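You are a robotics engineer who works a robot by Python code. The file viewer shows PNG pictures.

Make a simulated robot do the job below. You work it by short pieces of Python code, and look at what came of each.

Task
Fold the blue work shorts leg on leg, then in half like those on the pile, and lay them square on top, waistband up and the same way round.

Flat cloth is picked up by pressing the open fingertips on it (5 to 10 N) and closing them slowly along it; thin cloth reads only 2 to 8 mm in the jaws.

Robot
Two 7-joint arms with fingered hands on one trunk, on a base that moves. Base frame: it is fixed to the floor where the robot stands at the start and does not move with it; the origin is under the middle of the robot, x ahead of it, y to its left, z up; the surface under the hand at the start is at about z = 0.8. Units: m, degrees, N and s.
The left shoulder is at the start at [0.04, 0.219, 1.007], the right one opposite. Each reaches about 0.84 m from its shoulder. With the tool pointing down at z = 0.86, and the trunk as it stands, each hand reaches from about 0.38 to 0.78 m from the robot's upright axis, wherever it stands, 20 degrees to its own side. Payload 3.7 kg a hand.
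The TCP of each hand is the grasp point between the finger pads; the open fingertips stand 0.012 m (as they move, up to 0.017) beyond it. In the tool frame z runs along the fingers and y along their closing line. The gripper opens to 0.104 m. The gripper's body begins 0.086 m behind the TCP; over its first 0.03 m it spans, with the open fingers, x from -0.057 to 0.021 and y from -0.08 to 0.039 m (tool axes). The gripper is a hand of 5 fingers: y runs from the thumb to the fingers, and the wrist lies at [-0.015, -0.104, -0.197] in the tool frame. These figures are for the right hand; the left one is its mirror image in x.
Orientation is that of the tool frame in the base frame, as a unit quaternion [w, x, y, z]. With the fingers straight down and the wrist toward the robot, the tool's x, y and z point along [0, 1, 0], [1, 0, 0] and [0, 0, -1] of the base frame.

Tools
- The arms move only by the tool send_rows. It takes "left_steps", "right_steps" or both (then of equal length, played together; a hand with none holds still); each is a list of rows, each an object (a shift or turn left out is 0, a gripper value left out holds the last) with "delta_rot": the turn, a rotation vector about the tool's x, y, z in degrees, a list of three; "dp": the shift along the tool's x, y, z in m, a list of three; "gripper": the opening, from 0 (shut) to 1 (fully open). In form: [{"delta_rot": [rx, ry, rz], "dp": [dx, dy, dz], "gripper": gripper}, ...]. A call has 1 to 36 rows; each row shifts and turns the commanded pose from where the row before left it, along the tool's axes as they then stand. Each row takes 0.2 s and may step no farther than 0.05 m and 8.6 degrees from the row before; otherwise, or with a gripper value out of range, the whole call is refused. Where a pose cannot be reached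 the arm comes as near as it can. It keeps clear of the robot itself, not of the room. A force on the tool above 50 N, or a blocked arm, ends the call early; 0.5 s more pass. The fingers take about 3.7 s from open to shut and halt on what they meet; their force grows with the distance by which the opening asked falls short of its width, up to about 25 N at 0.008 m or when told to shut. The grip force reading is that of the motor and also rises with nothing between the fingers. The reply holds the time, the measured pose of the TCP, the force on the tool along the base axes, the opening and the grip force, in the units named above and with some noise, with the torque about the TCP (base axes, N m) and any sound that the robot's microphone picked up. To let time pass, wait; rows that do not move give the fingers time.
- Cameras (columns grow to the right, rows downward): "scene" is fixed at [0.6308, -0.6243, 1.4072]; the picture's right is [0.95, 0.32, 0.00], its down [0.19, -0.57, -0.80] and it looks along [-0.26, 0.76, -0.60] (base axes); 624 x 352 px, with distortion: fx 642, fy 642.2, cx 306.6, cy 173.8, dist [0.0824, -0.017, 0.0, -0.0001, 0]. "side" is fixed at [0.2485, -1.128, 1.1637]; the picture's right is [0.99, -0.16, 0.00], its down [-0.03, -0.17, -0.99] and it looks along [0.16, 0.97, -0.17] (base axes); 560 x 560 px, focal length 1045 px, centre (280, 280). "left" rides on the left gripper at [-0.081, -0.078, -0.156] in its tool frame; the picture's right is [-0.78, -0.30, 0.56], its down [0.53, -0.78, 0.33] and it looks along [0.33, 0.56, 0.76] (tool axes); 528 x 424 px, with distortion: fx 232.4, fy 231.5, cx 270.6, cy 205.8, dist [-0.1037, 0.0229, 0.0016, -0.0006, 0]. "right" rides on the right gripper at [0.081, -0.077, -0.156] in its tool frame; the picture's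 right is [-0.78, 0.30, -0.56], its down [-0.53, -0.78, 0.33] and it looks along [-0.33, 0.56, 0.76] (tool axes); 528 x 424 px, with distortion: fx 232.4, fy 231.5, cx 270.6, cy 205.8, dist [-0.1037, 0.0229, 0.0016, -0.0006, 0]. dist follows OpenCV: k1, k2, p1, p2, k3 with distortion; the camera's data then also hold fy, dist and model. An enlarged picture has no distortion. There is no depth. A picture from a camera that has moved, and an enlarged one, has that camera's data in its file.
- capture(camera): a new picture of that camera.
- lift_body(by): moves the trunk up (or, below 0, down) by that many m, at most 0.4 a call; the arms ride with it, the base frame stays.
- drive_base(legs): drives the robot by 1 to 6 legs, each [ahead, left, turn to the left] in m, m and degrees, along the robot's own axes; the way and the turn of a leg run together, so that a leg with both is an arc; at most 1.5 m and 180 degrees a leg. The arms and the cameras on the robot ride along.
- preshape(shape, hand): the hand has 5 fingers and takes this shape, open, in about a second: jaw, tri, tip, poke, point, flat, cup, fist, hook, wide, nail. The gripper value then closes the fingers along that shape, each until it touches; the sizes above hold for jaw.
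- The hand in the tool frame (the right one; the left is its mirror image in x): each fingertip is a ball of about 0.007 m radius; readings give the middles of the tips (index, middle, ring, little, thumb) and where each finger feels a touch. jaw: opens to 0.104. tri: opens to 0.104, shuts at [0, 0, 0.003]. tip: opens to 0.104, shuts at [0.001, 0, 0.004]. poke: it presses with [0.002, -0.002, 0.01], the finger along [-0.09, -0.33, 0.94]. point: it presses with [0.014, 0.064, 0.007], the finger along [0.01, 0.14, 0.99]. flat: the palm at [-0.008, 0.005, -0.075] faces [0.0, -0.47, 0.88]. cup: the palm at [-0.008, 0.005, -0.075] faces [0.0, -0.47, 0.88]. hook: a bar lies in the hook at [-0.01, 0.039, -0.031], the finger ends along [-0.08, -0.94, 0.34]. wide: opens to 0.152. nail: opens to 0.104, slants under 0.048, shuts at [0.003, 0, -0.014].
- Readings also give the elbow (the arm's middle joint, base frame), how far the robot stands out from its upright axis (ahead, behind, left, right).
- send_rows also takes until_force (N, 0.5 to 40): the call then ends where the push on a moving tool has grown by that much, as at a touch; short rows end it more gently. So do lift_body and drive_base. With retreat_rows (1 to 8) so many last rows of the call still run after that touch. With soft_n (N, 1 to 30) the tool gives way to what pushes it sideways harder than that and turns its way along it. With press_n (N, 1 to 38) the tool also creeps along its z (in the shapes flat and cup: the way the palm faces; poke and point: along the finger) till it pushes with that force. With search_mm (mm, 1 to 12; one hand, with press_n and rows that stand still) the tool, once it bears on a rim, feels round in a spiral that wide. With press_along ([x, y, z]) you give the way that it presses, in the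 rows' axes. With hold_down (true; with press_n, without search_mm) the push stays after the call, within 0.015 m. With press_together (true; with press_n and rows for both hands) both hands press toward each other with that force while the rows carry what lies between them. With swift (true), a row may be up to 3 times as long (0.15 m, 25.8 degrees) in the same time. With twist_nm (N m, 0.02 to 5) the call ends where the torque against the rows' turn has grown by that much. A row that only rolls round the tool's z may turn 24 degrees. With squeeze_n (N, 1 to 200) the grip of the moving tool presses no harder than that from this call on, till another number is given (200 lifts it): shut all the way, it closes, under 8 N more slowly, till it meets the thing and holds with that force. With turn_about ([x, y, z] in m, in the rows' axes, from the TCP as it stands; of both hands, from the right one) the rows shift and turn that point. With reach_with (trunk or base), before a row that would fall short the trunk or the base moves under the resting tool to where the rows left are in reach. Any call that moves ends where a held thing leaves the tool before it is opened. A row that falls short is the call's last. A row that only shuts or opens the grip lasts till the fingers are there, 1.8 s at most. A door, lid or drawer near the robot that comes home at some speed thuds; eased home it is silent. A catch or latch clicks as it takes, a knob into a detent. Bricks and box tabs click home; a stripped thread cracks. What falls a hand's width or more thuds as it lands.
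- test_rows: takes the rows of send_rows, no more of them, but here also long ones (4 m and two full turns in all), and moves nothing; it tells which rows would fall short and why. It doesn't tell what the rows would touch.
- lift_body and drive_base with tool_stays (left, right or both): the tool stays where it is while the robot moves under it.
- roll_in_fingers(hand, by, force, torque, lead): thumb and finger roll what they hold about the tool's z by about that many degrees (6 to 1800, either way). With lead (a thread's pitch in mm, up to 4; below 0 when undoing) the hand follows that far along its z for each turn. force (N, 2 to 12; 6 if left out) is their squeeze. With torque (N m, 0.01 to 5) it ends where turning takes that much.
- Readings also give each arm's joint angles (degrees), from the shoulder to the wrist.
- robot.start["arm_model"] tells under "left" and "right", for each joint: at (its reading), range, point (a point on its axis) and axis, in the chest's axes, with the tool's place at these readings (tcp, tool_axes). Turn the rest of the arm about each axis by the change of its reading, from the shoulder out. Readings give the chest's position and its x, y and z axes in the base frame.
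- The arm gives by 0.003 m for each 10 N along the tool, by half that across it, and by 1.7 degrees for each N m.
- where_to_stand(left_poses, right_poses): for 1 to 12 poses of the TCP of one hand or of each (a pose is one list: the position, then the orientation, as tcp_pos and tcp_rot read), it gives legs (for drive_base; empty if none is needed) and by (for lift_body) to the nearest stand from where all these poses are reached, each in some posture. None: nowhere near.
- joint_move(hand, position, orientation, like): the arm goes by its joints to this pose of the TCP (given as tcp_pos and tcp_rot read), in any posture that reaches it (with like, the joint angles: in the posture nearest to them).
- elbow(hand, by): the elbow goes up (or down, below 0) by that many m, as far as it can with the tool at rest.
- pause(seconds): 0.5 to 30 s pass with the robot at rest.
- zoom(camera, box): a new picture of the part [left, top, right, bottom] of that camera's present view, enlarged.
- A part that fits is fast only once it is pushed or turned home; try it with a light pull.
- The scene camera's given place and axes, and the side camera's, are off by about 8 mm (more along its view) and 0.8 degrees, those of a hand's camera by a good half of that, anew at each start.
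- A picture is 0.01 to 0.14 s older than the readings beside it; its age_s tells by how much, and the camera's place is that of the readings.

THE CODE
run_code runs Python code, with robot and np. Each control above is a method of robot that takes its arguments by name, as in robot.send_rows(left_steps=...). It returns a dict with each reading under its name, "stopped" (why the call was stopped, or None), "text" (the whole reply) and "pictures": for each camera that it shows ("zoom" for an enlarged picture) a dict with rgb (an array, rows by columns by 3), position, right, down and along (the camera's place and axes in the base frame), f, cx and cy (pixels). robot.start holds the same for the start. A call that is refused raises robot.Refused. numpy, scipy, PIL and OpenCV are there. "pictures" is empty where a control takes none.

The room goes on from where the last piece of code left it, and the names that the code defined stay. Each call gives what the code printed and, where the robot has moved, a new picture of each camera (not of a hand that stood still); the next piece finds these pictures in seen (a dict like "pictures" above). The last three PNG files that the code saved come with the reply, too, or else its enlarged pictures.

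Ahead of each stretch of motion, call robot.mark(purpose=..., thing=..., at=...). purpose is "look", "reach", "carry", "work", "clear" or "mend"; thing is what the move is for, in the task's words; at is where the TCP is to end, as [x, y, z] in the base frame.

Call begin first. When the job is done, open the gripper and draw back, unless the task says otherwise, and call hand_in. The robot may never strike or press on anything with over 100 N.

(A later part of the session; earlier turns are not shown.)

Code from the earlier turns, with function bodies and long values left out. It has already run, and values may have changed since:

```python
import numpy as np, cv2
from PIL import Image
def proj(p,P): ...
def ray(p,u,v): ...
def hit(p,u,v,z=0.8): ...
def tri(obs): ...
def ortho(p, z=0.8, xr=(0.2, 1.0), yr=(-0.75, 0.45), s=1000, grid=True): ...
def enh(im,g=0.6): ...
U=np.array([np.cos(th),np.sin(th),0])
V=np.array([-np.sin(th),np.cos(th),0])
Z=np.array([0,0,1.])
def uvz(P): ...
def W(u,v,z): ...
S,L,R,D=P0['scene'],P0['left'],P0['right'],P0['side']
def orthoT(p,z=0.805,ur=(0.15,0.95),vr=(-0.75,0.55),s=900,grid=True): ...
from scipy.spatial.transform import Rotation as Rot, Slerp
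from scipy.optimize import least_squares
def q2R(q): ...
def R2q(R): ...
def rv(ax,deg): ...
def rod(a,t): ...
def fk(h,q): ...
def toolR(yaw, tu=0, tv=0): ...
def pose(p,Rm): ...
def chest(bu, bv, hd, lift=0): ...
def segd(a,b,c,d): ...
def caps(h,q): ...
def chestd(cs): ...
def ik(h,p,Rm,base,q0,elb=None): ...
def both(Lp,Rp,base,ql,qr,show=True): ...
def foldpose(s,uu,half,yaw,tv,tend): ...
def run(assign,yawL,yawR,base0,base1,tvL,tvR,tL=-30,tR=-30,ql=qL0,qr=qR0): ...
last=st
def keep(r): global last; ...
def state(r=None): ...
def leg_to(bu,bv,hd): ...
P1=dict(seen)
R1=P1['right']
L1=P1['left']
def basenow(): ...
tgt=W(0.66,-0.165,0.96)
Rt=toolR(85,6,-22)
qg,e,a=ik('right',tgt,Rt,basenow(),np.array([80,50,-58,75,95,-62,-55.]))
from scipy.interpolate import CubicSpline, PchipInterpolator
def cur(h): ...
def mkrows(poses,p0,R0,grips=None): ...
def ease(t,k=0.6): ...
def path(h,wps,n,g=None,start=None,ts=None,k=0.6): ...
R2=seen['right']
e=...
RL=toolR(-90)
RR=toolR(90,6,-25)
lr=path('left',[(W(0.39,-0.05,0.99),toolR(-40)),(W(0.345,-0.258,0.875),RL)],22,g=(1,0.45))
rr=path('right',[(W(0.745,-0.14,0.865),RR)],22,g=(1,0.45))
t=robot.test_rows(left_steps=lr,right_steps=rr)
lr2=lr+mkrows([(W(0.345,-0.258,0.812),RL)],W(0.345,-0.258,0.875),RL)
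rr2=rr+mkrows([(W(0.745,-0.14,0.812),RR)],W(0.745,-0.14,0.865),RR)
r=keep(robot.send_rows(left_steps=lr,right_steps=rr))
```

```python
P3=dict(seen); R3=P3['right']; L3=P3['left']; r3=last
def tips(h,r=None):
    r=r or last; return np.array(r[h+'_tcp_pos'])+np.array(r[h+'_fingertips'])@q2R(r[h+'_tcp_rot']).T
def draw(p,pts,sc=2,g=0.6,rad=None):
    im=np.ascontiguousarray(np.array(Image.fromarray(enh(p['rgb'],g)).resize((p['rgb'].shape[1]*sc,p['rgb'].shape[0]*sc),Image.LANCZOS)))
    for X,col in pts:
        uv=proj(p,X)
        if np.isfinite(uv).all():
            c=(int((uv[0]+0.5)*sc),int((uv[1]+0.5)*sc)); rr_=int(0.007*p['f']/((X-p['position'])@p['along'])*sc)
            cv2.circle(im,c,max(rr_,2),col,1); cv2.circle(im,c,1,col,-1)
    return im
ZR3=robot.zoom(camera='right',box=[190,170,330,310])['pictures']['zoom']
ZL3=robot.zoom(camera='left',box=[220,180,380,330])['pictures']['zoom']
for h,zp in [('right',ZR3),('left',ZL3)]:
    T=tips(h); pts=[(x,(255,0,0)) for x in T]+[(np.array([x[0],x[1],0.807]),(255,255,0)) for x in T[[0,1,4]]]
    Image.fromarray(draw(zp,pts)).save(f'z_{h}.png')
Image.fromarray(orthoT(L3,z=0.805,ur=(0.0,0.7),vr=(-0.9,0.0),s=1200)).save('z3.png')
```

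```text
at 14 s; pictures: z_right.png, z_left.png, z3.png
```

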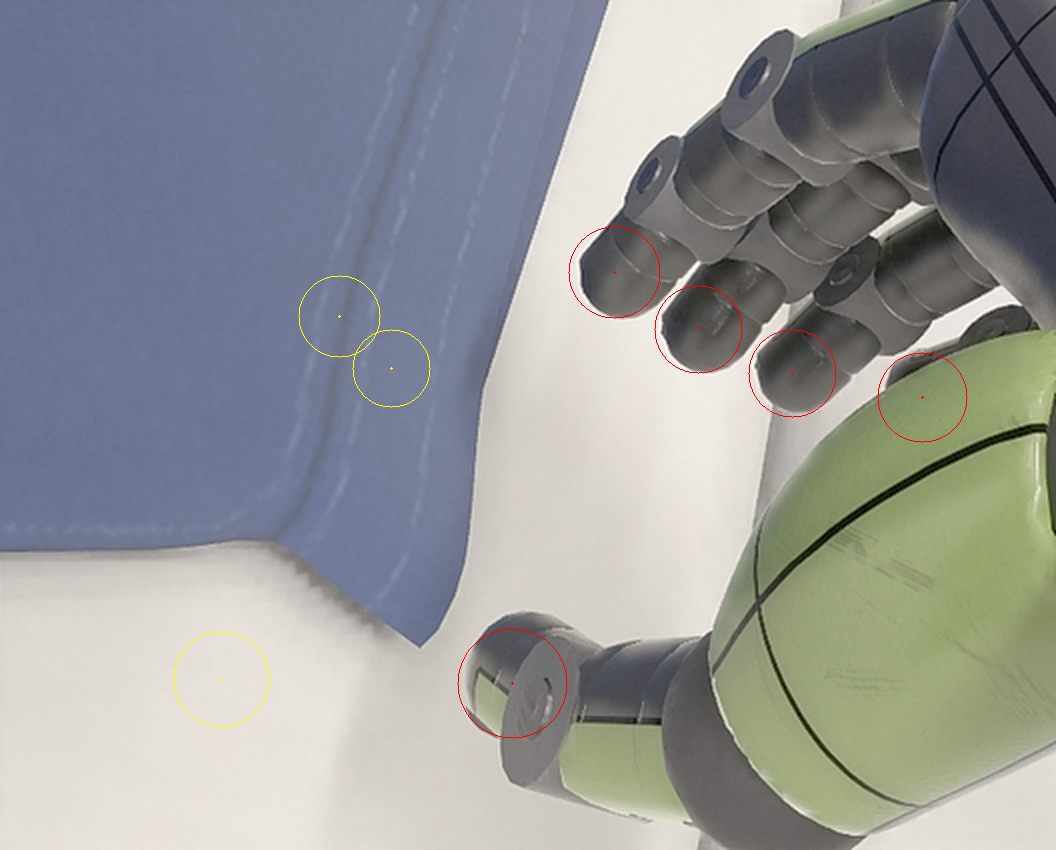

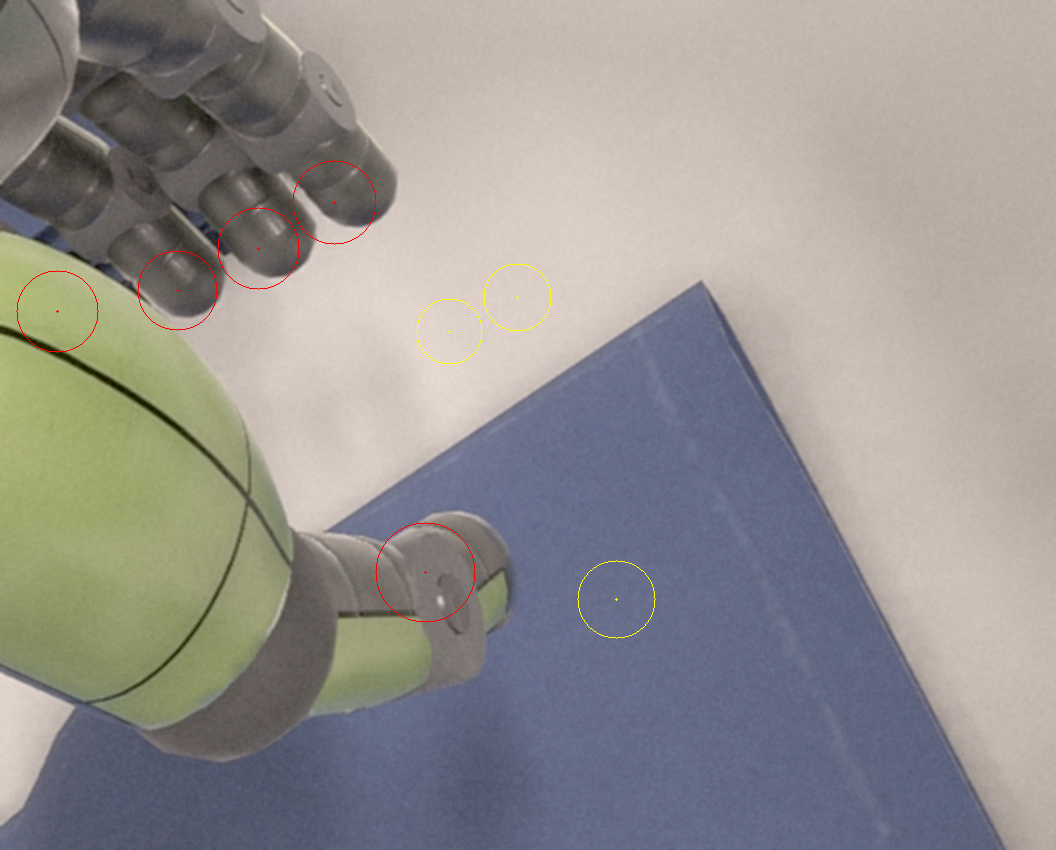

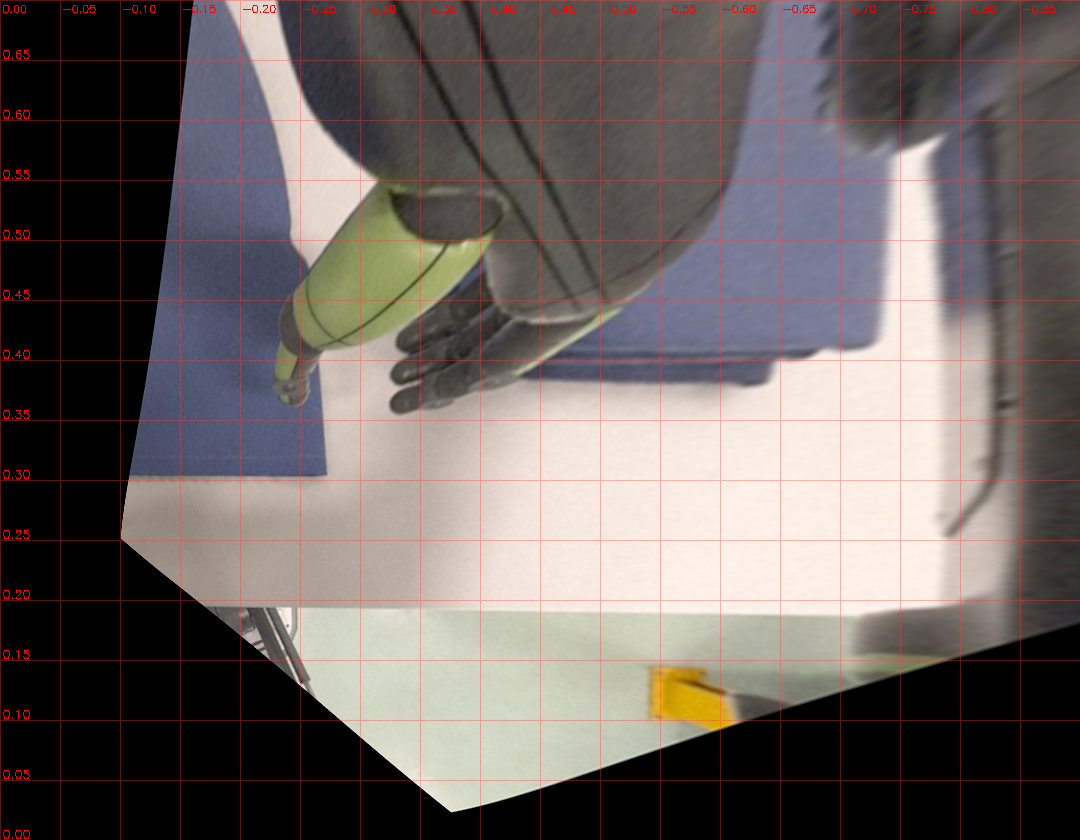

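```python
def sub(p,u,v,w=3):
    g=cv2.cvtColor(p['rgb'],cv2.COLOR_RGB2GRAY).astype(np.float32)
    c=cv2.cornerSubPix(g,np.array([[[u,v]]],np.float32),(w,w),(-1,-1),(3,40,0.01))[0,0]
    return (float(c[0]),float(c[1])) if np.hypot(c[0]-u,c[1]-v)<2 else (u,v)
views={'S':('scene',S),'D':('side',D),'L':('left',L),'R':('right',R),'L1':('left',L1),'R1':('right',R1),'R2':('right',R2),'R3':('right',R3),'L3':('left',L3)}
F={'crotch':dict(S=(354,297),L=(522,221.5),R=(49.5,162),D=(350,446),R1=(19,120),L1=(447,229),R2=(132,62.5)),
'wc':dict(L=(446,96),R=(166,106),R1=(156,87),L1=(415,102.5),R2=(236,170),R3=(259,125)),
'Lw':dict(L=(331,115),R=(129,27),R1=(133,13),L1=(312.5,110),R2=(272.5,132),R3=(301,98)),
'Rw':dict(R=(250.5,163),R1=(233,153.5),R2=(234,285.5),R3=(242,277.5)),
'Lhem':dict(S=(355.5,130.5),L=(312.5,396.5),D=(222,363.5),L1=(255,351)),
'Lin':dict(S=(254.5,223),D=(183,429),L1=(443,383)),
'Rin':dict(S=(221,252.5),D=(165,449),L1=(524,399)),
'tabNL':dict(S=(346.5,81.5),D=(167,344),L1=(197,396)),
'notchL':dict(S=(452,178),L=(313,268),D=(360,376),L1=(274,243)),
'notchR':dict(R=(187,297),R1=(132,275),L3=(211,324)),
'pfar':dict(R=(370,343),R1=(341.5,367.5))}
tiles=[]
for k,o in F.items():
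    row=[]
    for vn,(u,v) in o.items():
        p=views[vn][1]
        if k not in('wc','crotch','notchL','notchR'): o[vn]=(u,v)=sub(p,u,v)
        M=np.array([[1/5,0,u-12],[0,1/5,v-12]],np.float32)
        t=cv2.warpAffine(enh(p['rgb']),M,(120,120),flags=cv2.INTER_CUBIC|cv2.WARP_INVERSE_MAP)
        cv2.circle(t,(60,60),2,(255,0,0),-1); cv2.putText(t,k+' '+vn,(2,12),0,0.4,(255,0,0),1); row.append(t)
    row+= [np.zeros((120,120,3),np.uint8)]*(7-len(row)); tiles.append(np.hstack(row))
Image.fromarray(np.vstack(tiles)).save('t.png')
```

```text
at 14 s; pictures: t.png
```

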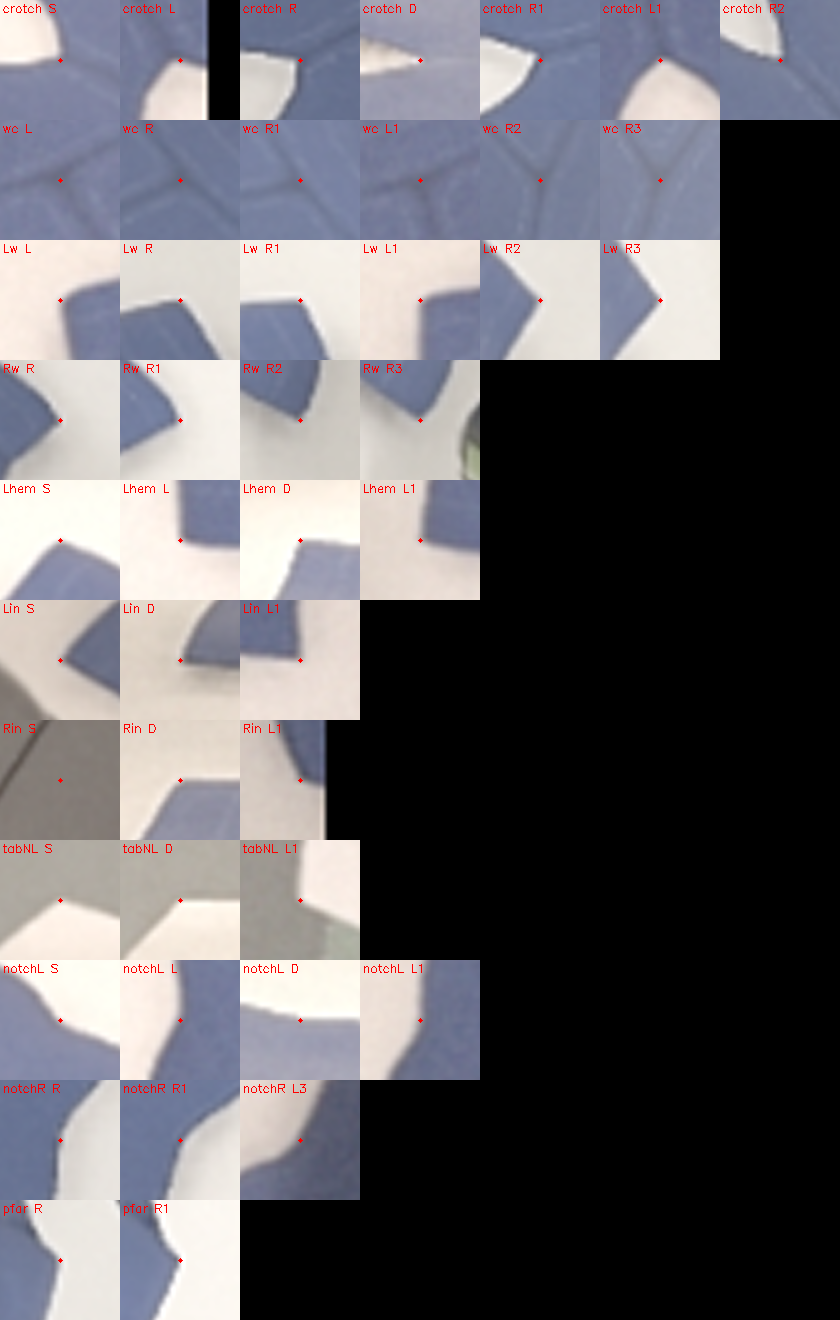

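```python
F['Rin']['S']=sub(P1['scene'],221,252.5)
F['wc']['L']=(445,95.3)
F['notchL']['L']=(312.5,270.5); F['notchL']['L1']=(273.5,245); F['notchL']['D']=(361,376)
F['notchR']['R']=(187.5,295.5)
CAL={c:np.zeros(6) for c in ['scene','side','left','right']}
def cal(p,c,x=None):
    x=CAL[c] if x is None else x
    A=np.stack([p['right'],p['down'],p['along']],1); A2=A@Rot.from_rotvec(x[:3]).as_matrix()
    q=dict(p); q['position']=p['position']+A@x[3:]; q['right'],q['down'],q['along']=A2.T; return q
tipobs=[('right',ZR3,tips('right',r3)[0],(620/2,277/2)),('right',ZR3,tips('right',r3)[1],(707/2,329/2)),('right',ZR3,tips('right',r3)[2],(797/2,371/2)),
('left',ZL3,tips('left',r3)[0],(356/2,186/2)),('left',ZL3,tips('left',r3)[1],(276/2,236/2)),('left',ZL3,tips('left',r3)[2],(186/2,279/2))]
names=list(F); vnames=list(views); cams=list(CAL)
def res(x):
    C={c:x[6*i:6*i+6] for i,c in enumerate(cams)}; o=24
    Vo={v:x[o+3*i:o+3*i+3] for i,v in enumerate(vnames)}; o+=3*len(vnames)
    out=[]
    for i,k in enumerate(names):
        X=x[o+3*i:o+3*i+3]
        for vn,uv in F[k].items():
            c,p=views[vn]; out+=list((proj(cal(p,c,C[c]),X-Vo[vn])-uv)/(1.5 if 'notch' in k else 0.7))
        if k=='tabNL': out.append((X[2]-0.8)/0.003)
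        if k in('crotch','wc'): out.append((X[2]-0.805)/0.004)
    for c,p,X,uv in tipobs: out+=list((proj(cal(p,c,C[c]),X)-uv)/5)
    for c in cams:
        s=1 if c in('scene','side') else 0.6
        out+=list(C[c][:3]/np.radians(0.6*s))+list(C[c][3:]/(0.006*s))
    for v in vnames: out+=list(Vo[v]/(0.0001 if v in 'SD' else 0.002))
    return np.array(out)
x0=np.concatenate([np.zeros(24+3*len(vnames))]+[tri([(views[vn][1],*uv) for vn,uv in F[k].items()])[0] for k in names])
sol=least_squares(res,x0,x_scale=0.01,loss='soft_l1'); x=sol.x
print('cost',sol.cost,len(sol.fun),np.abs(sol.fun).max())
for i,c in enumerate(cams): CAL[c]=x[6*i:6*i+6]; print(c,np.degrees(CAL[c][:3]).round(2),CAL[c][3:].round(4))
o=24
for i,v in enumerate(vnames): print(v,x[o+3*i:o+3*i+3].round(4))
o+=3*len(vnames)
for i,k in enumerate(names): print(k,uvz(x[o+3*i:o+3*i+3]))
print('Rhem',uvz(hit(cal(ZL3,'left'),702/2,281/2,0.807)), 'edge',uvz(hit(cal(ZL3,'left'),500/2,416/2,0.807)))
print('Rws',uvz(hit(cal(ZR3,'right'),272/2,540/2,0.808)),uvz(hit(cal(ZR3,'right'),421/2,646/2,0.812)))
print(uvz(tips('left')[0]),uvz(tips('left')[4]),uvz(tips('right')[0]),uvz(tips('right')[4]))
```

```text
cost 20.70649575602198 156 3.1752676044684067
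scene [ 0.04 -0.42  0.53] [-0.0111 -0.0067  0.0006]
side [ 0.12 -0.1   0.16] [0.0006 0.0005 0.0042]
left [-1.14  0.03  0.43] [-0.0024 -0.0011  0.0016]
right [ 0.24 -0.35  0.01] [ 0.0001  0.0007 -0.0028]
S [-0.  0.  0.]
D [ 0.  0. -0.]
L [-0.0006  0.     -0.0005]
R [ 0.     -0.0003  0.002 ]
L1 [-0.001   0.0003 -0.0012]
R1 [0.     0.0007 0.0015]
R2 [ 0.0026 -0.0022 -0.0003]
R3 [ 0.     -0.0006 -0.0021]
L3 [ 0.0004  0.0009 -0.0001]
crotch [0.4968 0.0475 0.8048]
wc [0.7246 0.0475 0.8052]
Lw [0.7853 0.2381 0.8179]
Rw [ 0.7857 -0.1496  0.804 ]
Lhem [0.3076 0.3679 0.8108]
Lin [0.3078 0.0834 0.8068]
Rin [0.3066 0.0152 0.8062]
tabNL [0.1965 0.5177 0.8011]
notchL [0.4983 0.3379 0.8049]
notchR [ 0.4933 -0.2364  0.8131]
pfar [ 0.6527 -0.616   0.8392]
Rhem [ 0.3078 -0.2685  0.807 ] edge [ 0.3559 -0.2648  0.807 ]
Rws [ 0.7433 -0.1514  0.808 ] [ 0.7794 -0.1522  0.812 ]
[ 0.3386 -0.2875  0.8726] [ 0.3438 -0.2268  0.8732] [ 0.7419 -0.1094  0.8613] [ 0.7466 -0.171   0.858 ]
at 14 s; pictures: none, as the robot has not moved
```

```python
lr=path('left',[(W(0.344,-0.255,0.824),RL)],6); rr=path('right',[(W(0.742,-0.139,0.826),RR)],6)
r=keep(robot.send_rows(left_steps=lr,right_steps=rr)); state(); print(uvz(r['right_elbow']))
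z0=[{'dp':[0,0,0]}]*6
r=keep(robot.send_rows(left_steps=z0,right_steps=z0,press_n=6)); print(r['text']); state()
for h in['left','right']: print(h,[uvz(x) for x in tips(h)])
```

```text
left uvz [ 0.3439 -0.255   0.8238] y [-0. -1. -0.] z [-0.  0. -1.] F [0.  0.2 0. ] w 0.0468 gf 0.1 q [93.2, -8.3, -90.0, 92.3, 103.3, -53.7, -17.1]
right uvz [ 0.7424 -0.1384  0.8256] y [-0.    0.99  0.1 ] z [ 0.43  0.09 -0.9 ] F [0.  0.  0.1] w 0.047 gf 0.2 q [72.6, 43.4, -57.4, 64.8, 90.5, -57.6, -62.1]
base [ 0.0105 -0.1548] 24.2 chest z 1.0067 t 15.6 stopped None
[ 0.4355 -0.4292  0.945 ]
clock: 17.2
left_tcp_pos: [0.2631, -0.3374, 0.8131]
left_tcp_rot: [-0.002, 0.991, -0.137, 0.001]
left_wrist_force: [-0.3, 0.1, 6.2]
left_mean force: [-0.02, 0.01, 2.23]
left_ft_torque: [0.2, -0.1, 0.02]
left_grip_width: 0.047
left_gripper_force: 0.1
left_shape: jaw
left_fingertips: [[-0.0053, 0.0299, 0.0035], [0.0114, 0.0312, 0.0042], [0.0271, 0.0311, 0.0006], [0.0431, 0.0325, -0.012], [0.0002, -0.0308, 0.0029]]
left_joint angles: [92.1, -8.5, -91.0, 92.2, 102.1, -53.0, -17.2]
left_elbow: [0.2953, 0.053, 1.018]
right_tcp_pos: [0.6838, -0.3318, 0.8152]
right_tcp_rot: [0.225, 0.142, 0.964, 0.021]
right_wrist_force: [-1.3, 0.4, 3.3]
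right_mean force: [-0.43, 0.16, 0.77]
right_ft_torque: [-0.11, 0.02, -0.07]
right_grip_width: 0.0473
right_gripper_force: 0.1
right_shape: jaw
right_fingertips: [[0.006, 0.0309, 0.0038], [-0.0112, 0.0314, 0.0045], [-0.0271, 0.0312, -0.0002], [-0.043, 0.0326, -0.0126], [0.0003, -0.0307, 0.0033]]
right_touch: [-, -, -, -, [0.0038, -0.0349, 0.0122]]
right_joint angles: [71.8, 42.1, -57.2, 62.1, 90.7, -56.9, -64.3]
right_elbow: [0.307, -0.524, 0.9412]
left joints allow a turn about the tool's z of: [50.0, -90.0]
right joints allow a turn about the tool's z of: [110.0, -40.0]
trunk travel left (down, up): [-0.244, 0.227]
robot x, y, heading: [-0.0313, -0.152, 8.7]
stands out: [0.73, 0.42, 0.28, 0.49]
chest position: [-0.0279, -0.1515, 1.0067]
chest axes: [[0.989, 0.148, -0.001], [-0.148, 0.989, 0.0016], [0.0012, -0.0015, 1.0]]
left uvz [ 0.3437 -0.2548  0.8131] y [-0. -1. -0.] z [ 0.  0. -1.] F [-0.3  0.   6.2] w 0.047 gf 0.1 q [92.1, -8.5, -91.0, 92.2, 102.1, -53.0, -17.2]
right uvz [ 0.7476 -0.137   0.8152] y [-0.    0.99  0.1 ] z [ 0.43  0.09 -0.9 ] F [-1.4  0.   3.3] w 0.0473 gf 0.1 q [71.8, 42.1, -57.2, 62.1, 90.7, -56.9, -64.3]
base [ 0.0105 -0.1548] 24.2 chest z 1.0067 t 17.2 stopped None
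left [array([ 0.3383, -0.2847,  0.8095]), array([ 0.355 , -0.286 ,  0.8088]), array([ 0.3707, -0.286 ,  0.8124]), array([ 0.3866, -0.2876,  0.825 ]), array([ 0.344 , -0.224 ,  0.8103])]
right [array([ 0.7438, -0.1056,  0.8124]), array([ 0.7596, -0.1058,  0.8192]), array([ 0.7719, -0.1072,  0.8302]), array([ 0.781 , -0.1076,  0.8483]), array([ 0.7488, -0.1672,  0.8089])]
at 17 s; pictures: scene, right, left, side
```

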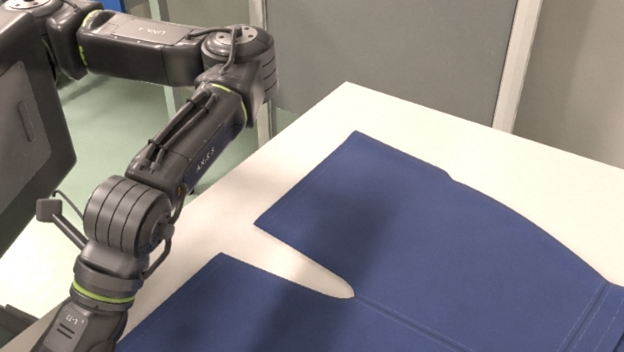

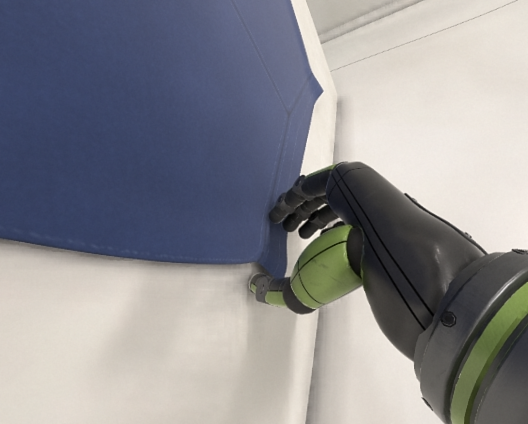

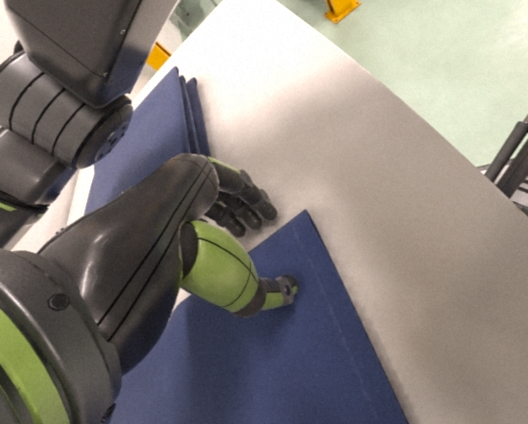

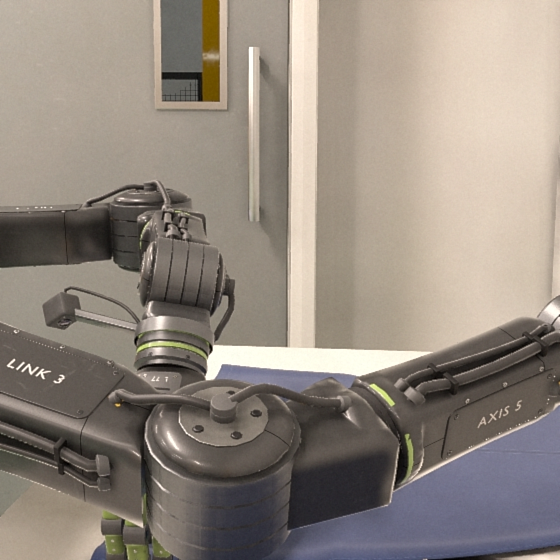

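```python
def zz(cam,box,name,g=0.6,sc=2):
    zp=robot.zoom(camera=cam,box=box)['pictures']['zoom']
    Image.fromarray(enh(zp['rgb'],g)).resize((int(zp['rgb'].shape[1]*sc),int(zp['rgb'].shape[0]*sc)),Image.LANCZOS).save(name); return zp
zz('right',[210,180,340,310],'z1.png',sc=1.5); zz('left',[220,180,350,320],'z2.png',sc=1.5); zz('side',[70,440,210,560],'z3.png',sc=1.2);
```

```text
at 17 s; pictures: z1.png, z2.png, z3.png
```

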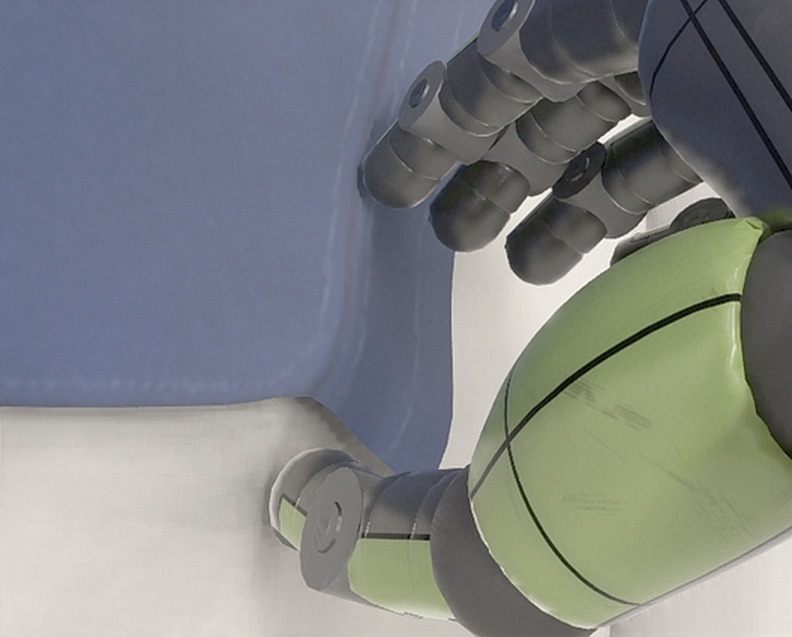

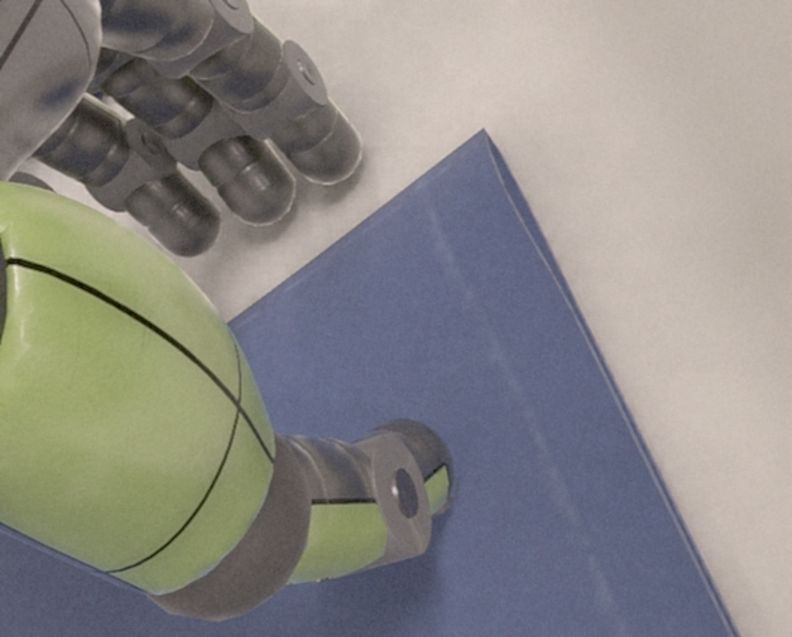

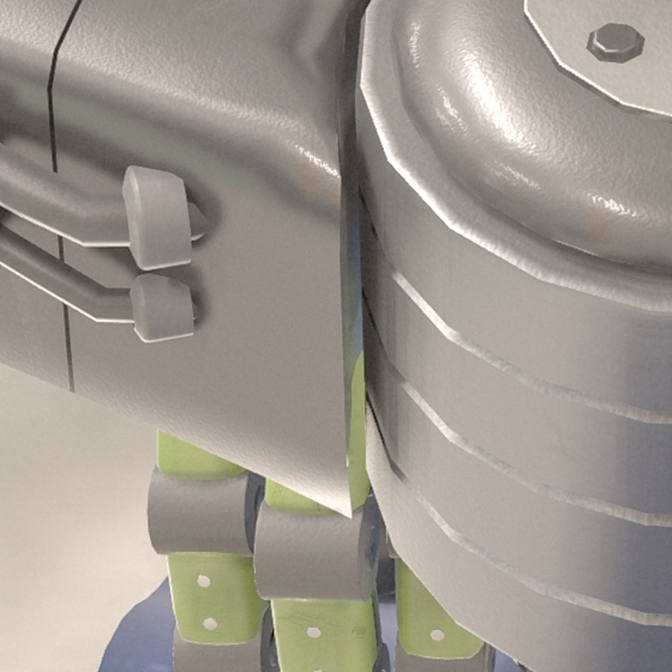

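```python
n=13
pl,Rl=cur('left'); pr,Rr=cur('right')
gs=list(np.linspace(0.45,0,n+1)[1:])+[0,0,0]
posesL=[(pl+V*0.0215*min(i,n)/n,Rl) for i in range(1,n+4)]
posesR=[(pr+V*0.0215*min(i,n)/n,rv(U,-2.0*min(i,3)/3)@Rr) for i in range(1,n+4)]
robot.mark(purpose='reach',thing='blue work shorts',at=[float(a) for a in posesL[-1][0]])
r=keep(robot.send_rows(left_steps=mkrows(posesL,pl,Rl,gs),right_steps=mkrows(posesR,pr,Rr,gs),press_n=6)); state()
print(r['left_fingertips'],r['right_fingertips'],r.get('left_touch'),r.get('right_touch'))
zz('right',[210,180,340,310],'z1.png',sc=1.5); zz('left',[220,180,350,320],'z2.png',sc=1.5);
```

```text
left uvz [ 0.343  -0.2332  0.8128] y [-0.01 -1.    0.  ] z [-0. -0. -1.] F [-0.3 -1.4  7.3] w 0.0082 gf 25.2 q [91.2, -4.5, -90.5, 95.0, 102.4, -53.4, -18.7]
right uvz [ 0.7495 -0.1161  0.8142] y [-0.    1.    0.08] z [ 0.43  0.07 -0.9 ] F [-0.2 -1.1  5.6] w 0.0076 gf 24.9 q [73.5, 38.5, -58.5, 59.5, 88.0, -57.2, -62.8]
base [ 0.0105 -0.1548] 24.2 chest z 1.0066 t 20.7 stopped None
[[-0.0048, 0.0128, 0.0039], [0.011, 0.0124, 0.0031], [0.0272, 0.0077, 0.0006], [0.043, 0.0083, -0.011], [-0.0005, 0.0003, -0.0004]] [[0.0046, 0.011, 0.0019], [-0.0108, 0.0104, 0.0034], [-0.0268, 0.0062, 0.0003], [-0.0433, 0.0077, -0.0125], [0.0021, -0.0045, 0.0003]] [[-0.0091, 0.0142, 0.0117], None, None, None, None] None
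at 21 s; pictures: scene, right, left, side, z1.png, z2.png
```

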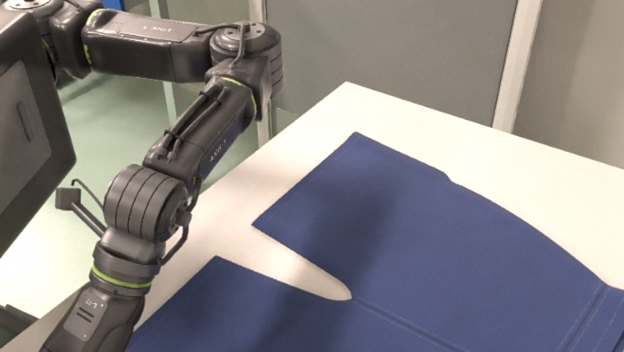

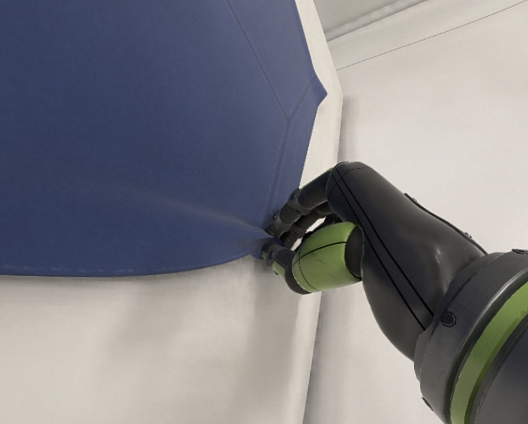

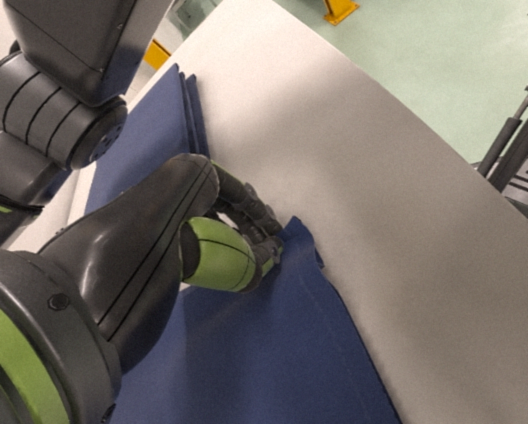

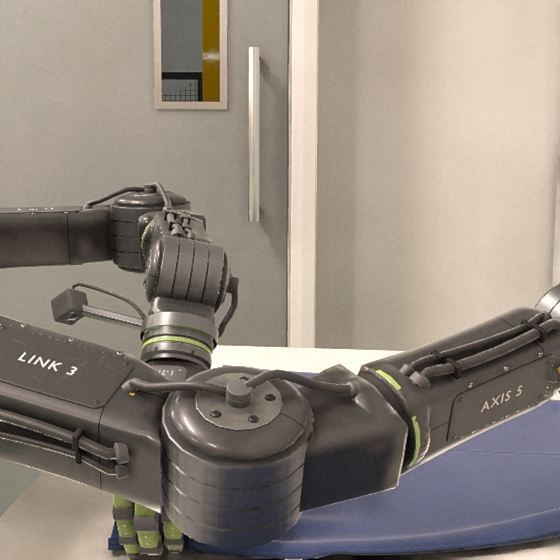

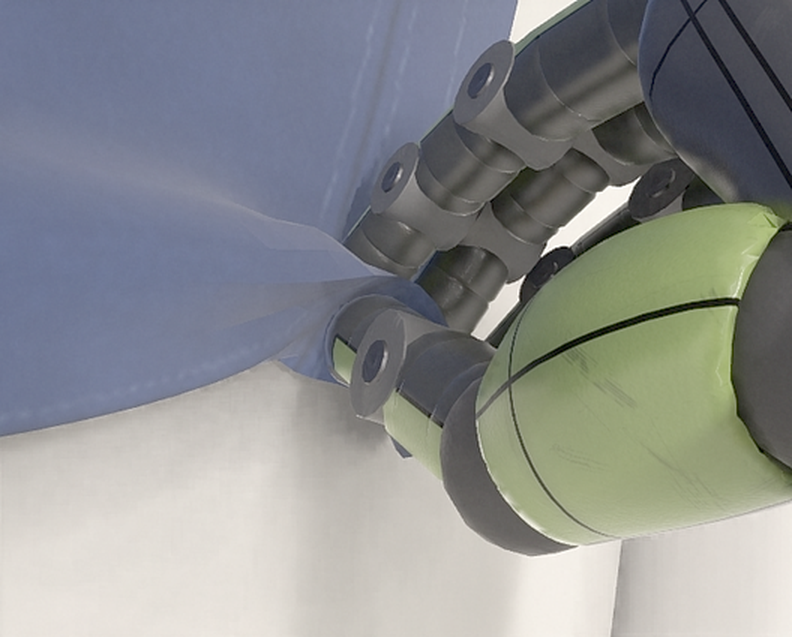

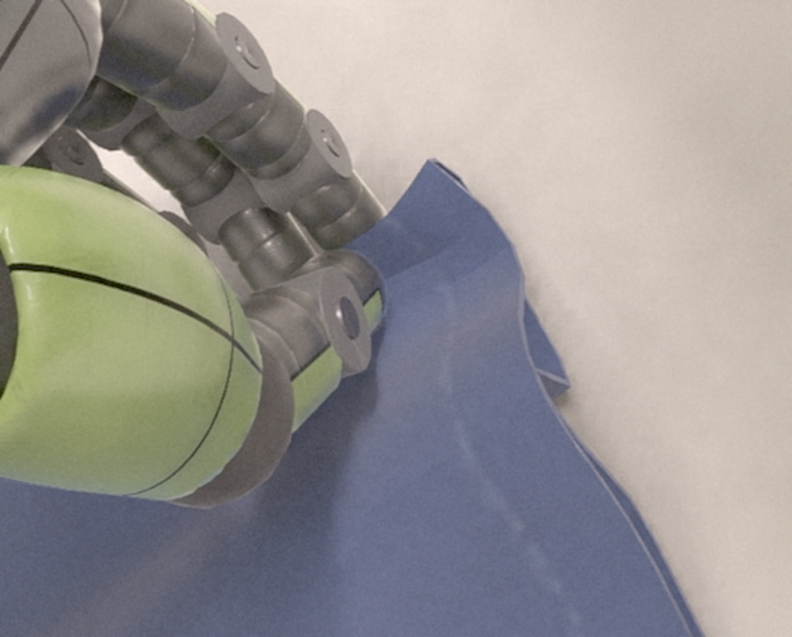

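```python
ql=np.array(last['left_joint angles']); qr=np.array(last['right_joint angles'])
for bv in [0.065,0.09]:
    for tu,tv in [(-15,-25),(-25,-30)]:
        both((W(0.345,0.335,0.83),toolR(-90,-40)),(W(0.748,0.205,0.83),toolR(90,tu,tv)),(0.012,bv,24),ql,qr)
lr=path('left',[(W(0.345,-0.205,0.895),toolR(-90,-3)),(W(0.348,-0.14,0.975),toolR(-90,-8)),(W(0.349,-0.07,1.005),toolR(-90,-12))],16,ts=[0,0.35,0.72,1])
rr=path('right',[(W(0.748,-0.104,0.853),toolR(90,2,-25)),(W(0.746,-0.086,0.882),toolR(90,-1,-25)),(W(0.745,-0.07,0.897),toolR(90,-4,-25))],16,ts=[0,0.35,0.72,1])
t=robot.test_rows(left_steps=lr,right_steps=rr); print(t['text'])
if t['text'].startswith('every row'):
    robot.mark(purpose='work',thing='blue work shorts',at=[float(a) for a in W(0.345,0.33,0.83)])
    r=keep(robot.send_rows(left_steps=lr,right_steps=rr)); state()
    print(r['left_fingertips'],r['right_fingertips'])
```

```text
L [ 50.  38. -41.  82. 133. -91. -76.] 0mm 0d ch0.11 R [ 89.   7. -70.  22.  78. -66. -65.] 0mm 0d ch0.07 arms 0.27
L [ 50.  38. -41.  82. 133. -91. -76.] 0mm 0d ch0.11 R [ 90.   3. -76.  18.  73. -67. -66.] 0mm 0d ch0.06 arms 0.25
L [ 48.  36. -40.  86. 130. -88. -73.] 0mm 0d ch0.10 R [ 87.  15. -71.  33.  78. -67. -61.] 0mm 0d ch0.08 arms 0.27
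L [ 48.  36. -40.  86. 130. -88. -73.] 0mm 0d ch0.10 R [ 89.  11. -76.  33.  72. -69. -60.] 0mm 0d ch0.07 arms 0.25
every row is in reach
left fingertips at the last pose, as now bent (base frame): [[0.309, -0.173, 1.002], [0.325, -0.176, 1.003], [0.341, -0.176, 1.004], [0.357, -0.179, 1.017], [0.317, -0.161, 1.004]]
right fingertips at the last pose, as now bent (base frame): [[0.699, -0.256, 0.887], [0.713, -0.259, 0.894], [0.725, -0.266, 0.903], [0.735, -0.265, 0.921], [0.697, -0.269, 0.892]]
left uvz [ 0.3488 -0.0701  1.0029] y [ 0.   -0.98  0.21] z [-0.   -0.21 -0.98] F [ 0.8 -0.1 -0.8] w 0.0046 gf 24.7 q [95.9, 21.1, -65.3, 96.6, 126.0, -74.5, -32.5]
right uvz [ 0.7458 -0.0692  0.8925] y [-0.    1.   -0.08] z [ 0.42 -0.07 -0.9 ] F [-0.9  0.3 -0.2] w 0.0015 gf 25.0 q [87.5, 27.2, -62.7, 49.8, 81.1, -69.6, -56.8]
base [ 0.0105 -0.1548] 24.2 chest z 1.0058 t 24.5 stopped None
[[-0.01, 0.0128, 0.0054], [0.011, 0.0096, 0.0017], [0.0274, 0.0048, 0.0013], [0.0432, 0.0067, -0.0117], [-0.0028, 0.001, -0.0002]] [[0.0021, 0.0119, 0.0046], [-0.01, 0.0056, 0.0025], [-0.027, 0.0021, 0.0], [-0.0423, 0.0049, -0.012], [0.0008, -0.0009, -0.0001]]
at 25 s; pictures: scene, right, left, side
```

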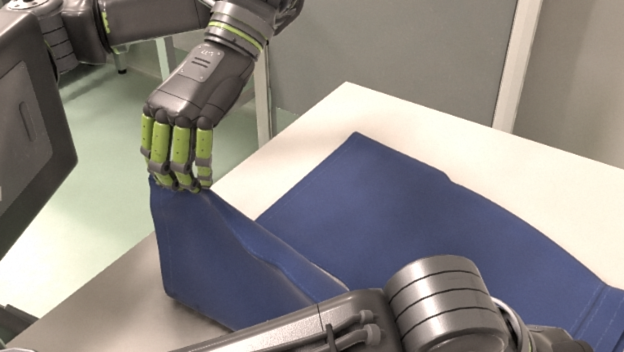

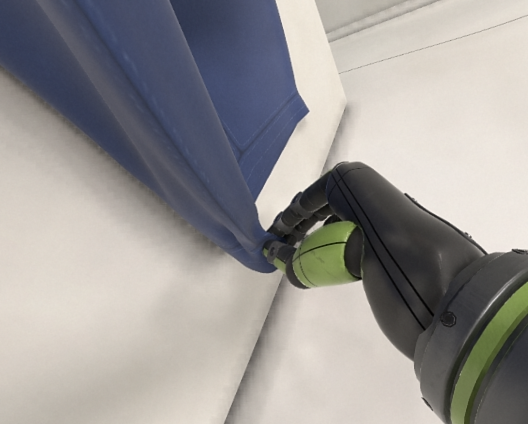

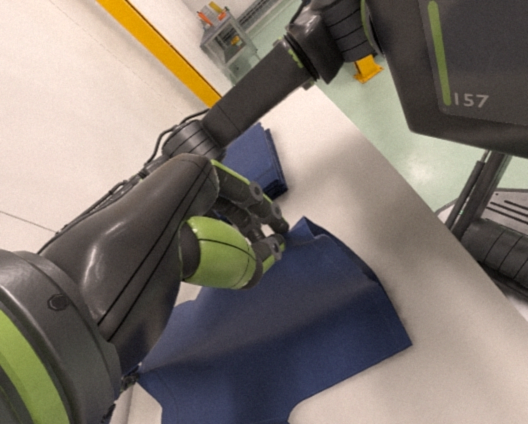

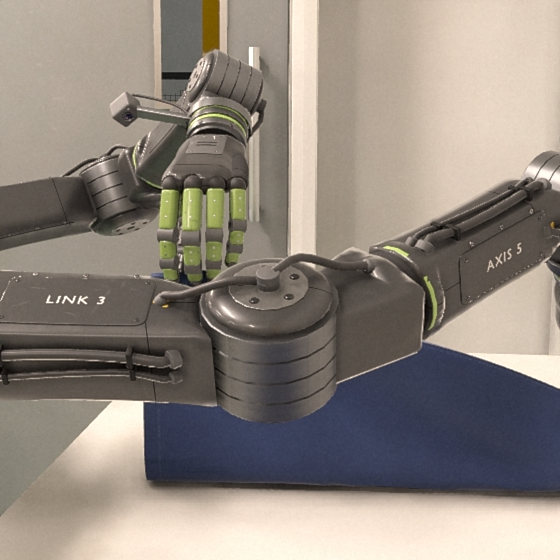

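```python
zz('right',[200,170,340,310],'z1.png',sc=1.5); zz('left',[220,180,400,340],'z2.png',sc=1.5); zz('left',[400,100,528,320],'z3.png',sc=1.5);
```

```text
at 25 s; pictures: z1.png, z2.png, z3.png
```

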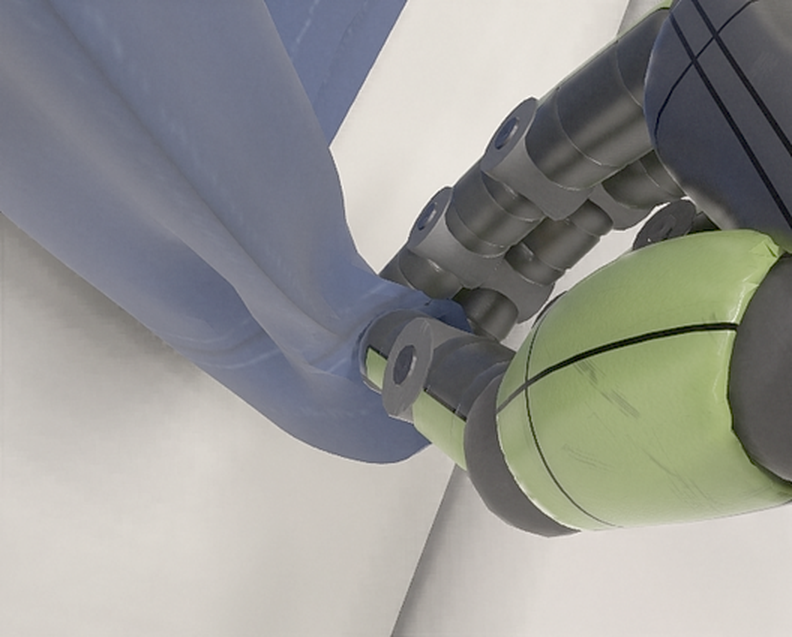

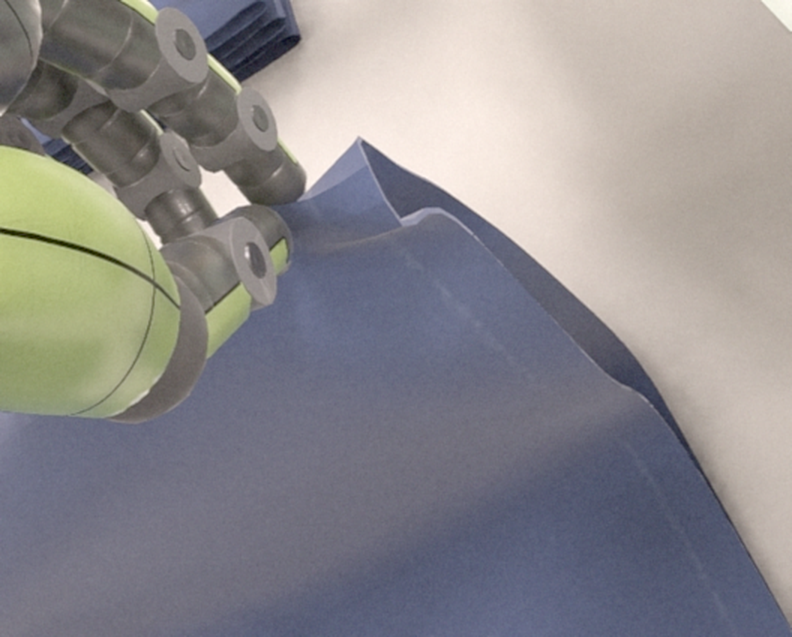

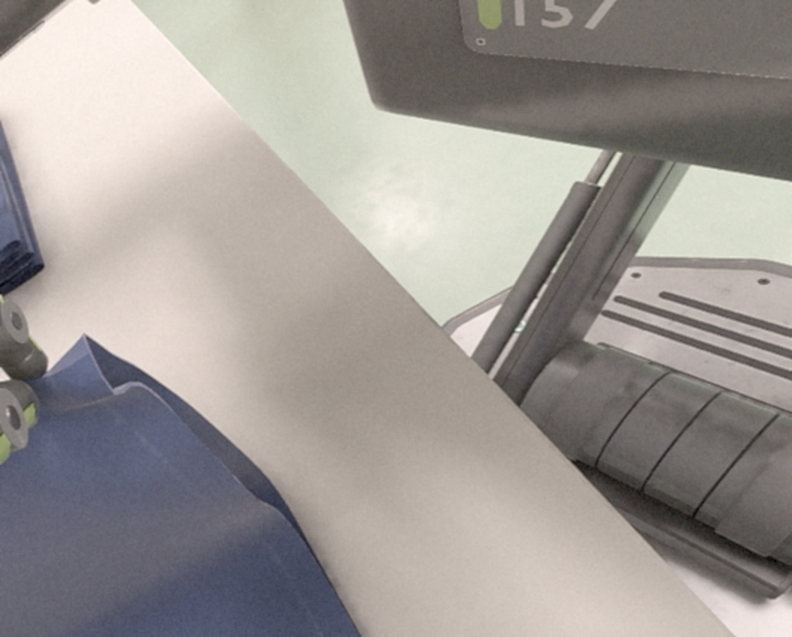

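```python
P4=dict(seen)
for uv in [(475,188),(515,180),(528,262)]:
    for z in [0.25,0.35]:
        X=hit(cal(P4['left'],'left'),*uv,z); b=last['robot x, y, heading']; print(uv,z,(rv(Z,-b[2])@(X-np.array([b[0],b[1],0]))).round(2))
lg=leg_to(0.0105,0.075,24.2); print(lg)
r=keep(robot.drive_base(legs=[lg])); state()
```

```text
(475, 188) 0.25 [-0.16 -0.19  0.25]
(475, 188) 0.35 [-0.11 -0.16  0.35]
(515, 180) 0.25 [-0.24 -0.11  0.25]
(515, 180) 0.35 [-0.18 -0.09  0.35]
(528, 262) 0.25 [-0.    0.04  0.25]
(528, 262) 0.35 [0.03 0.04 0.35]
[0.09425299209261594, 0.2096214239787659, 0.0]
left uvz [0.3519 0.1578 1.0027] y [ 0.   -0.98  0.21] z [-0.   -0.21 -0.98] F [ 0.4  0.2 -0.9] w 0.0046 gf 24.5 q [95.9, 21.1, -65.3, 96.6, 126.0, -74.5, -32.5]
right uvz [0.7486 0.1581 0.8921] y [-0.    1.   -0.08] z [ 0.42 -0.07 -0.9 ] F [-1.   0.6  0.1] w 0.0015 gf 24.4 q [87.5, 27.2, -62.7, 49.8, 81.2, -69.5, -56.8]
base [0.0126 0.0754] 23.9 chest z 1.0058 t 27.1 stopped None
at 27 s; pictures: scene, right, left, side
```

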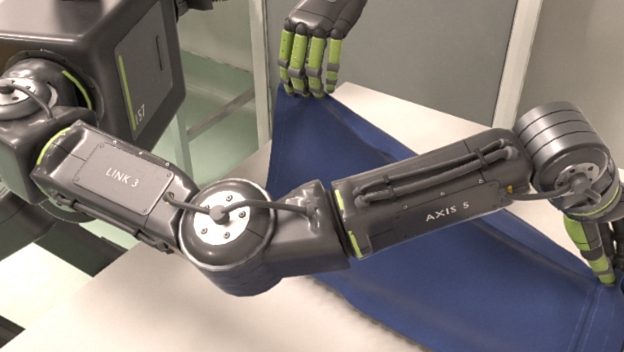

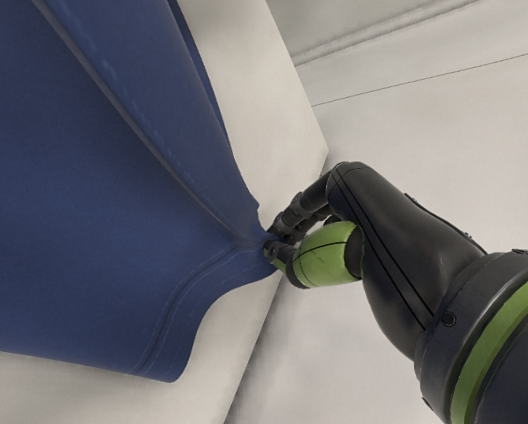

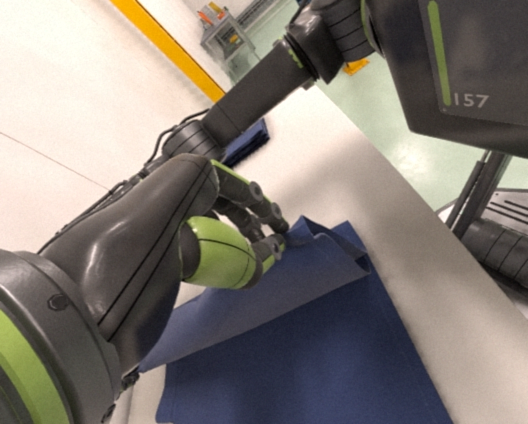

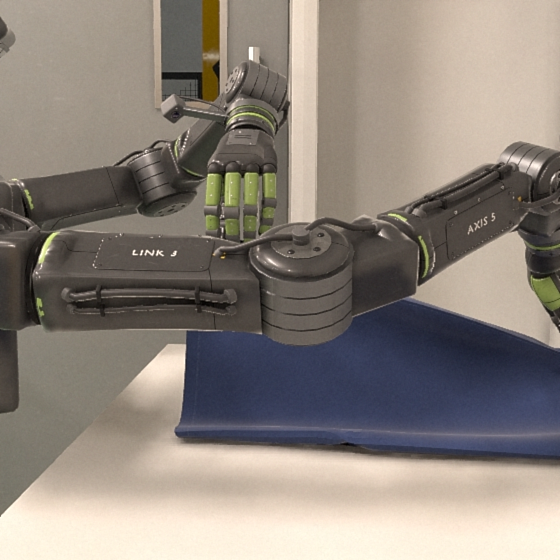

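```python
P5=dict(seen)
print('Lw now',uvz(hit(cal(P5['right'],'right'),259,205,0.815)),'fold end',uvz(hit(cal(P5['right'],'right'),176,382,0.81)))
print('Lin',uvz(hit(cal(P5['left'],'left'),349,221,0.807)))
lr=path('left',[(W(0.351,0.25,0.948),toolR(-90,-22)),(W(0.349,0.308,0.882),toolR(-90,-30)),(W(0.347,0.336,0.834),toolR(-90,-35))],16,ts=[0,0.38,0.74,1])
rr=path('right',[(W(0.747,0.183,0.876),toolR(90,-11,-26)),(W(0.746,0.202,0.854),toolR(90,-17,-27)),(W(0.746,0.213,0.834),toolR(90,-21,-28))],16,ts=[0,0.38,0.74,1])
t=robot.test_rows(left_steps=lr,right_steps=rr); print(t['text'])
if t['text'].startswith('every row'):
    r=keep(robot.send_rows(left_steps=lr,right_steps=rr)); state()
    print(uvz(r['right_elbow']),uvz(r['left_elbow']))
```

```text
Lw now [0.7852 0.2345 0.815 ] fold end [0.7952 0.0287 0.81  ]
Lin [0.314  0.0463 0.807 ]
every row is in reach
left fingertips at the last pose, as now bent (base frame): [[0.411, 0.22, 0.837], [0.432, 0.219, 0.838], [0.449, 0.219, 0.836], [0.466, 0.22, 0.848], [0.421, 0.231, 0.835]]
right fingertips at the last pose, as now bent (base frame): [[0.779, 0.014, 0.825], [0.788, 0.01, 0.834], [0.8, 0.005, 0.845], [0.811, 0.011, 0.862], [0.774, 0.005, 0.834]]
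left uvz [0.3468 0.3366 0.8338] y [-0.   -0.82  0.57] z [-0.   -0.57 -0.82] F [ 1.3 -0.1 -1.5] w 0.0046 gf 25.0 q [59.8, 44.0, -56.2, 86.9, 137.8, -83.3, -77.2]
right uvz [0.7462 0.2117 0.834 ] y [-0.    0.93 -0.36] z [ 0.47 -0.31 -0.82] F [-0.8  0.7  0. ] w 0.0013 gf 24.9 q [88.6, 9.7, -71.2, 31.6, 70.8, -69.0, -59.4]
base [0.0126 0.0754] 23.9 chest z 1.0061 t 32.1 stopped None
[ 0.4425 -0.0123  1.0049] [0.0727 0.5691 0.8958]
at 32 s; pictures: scene, right, left, side
```

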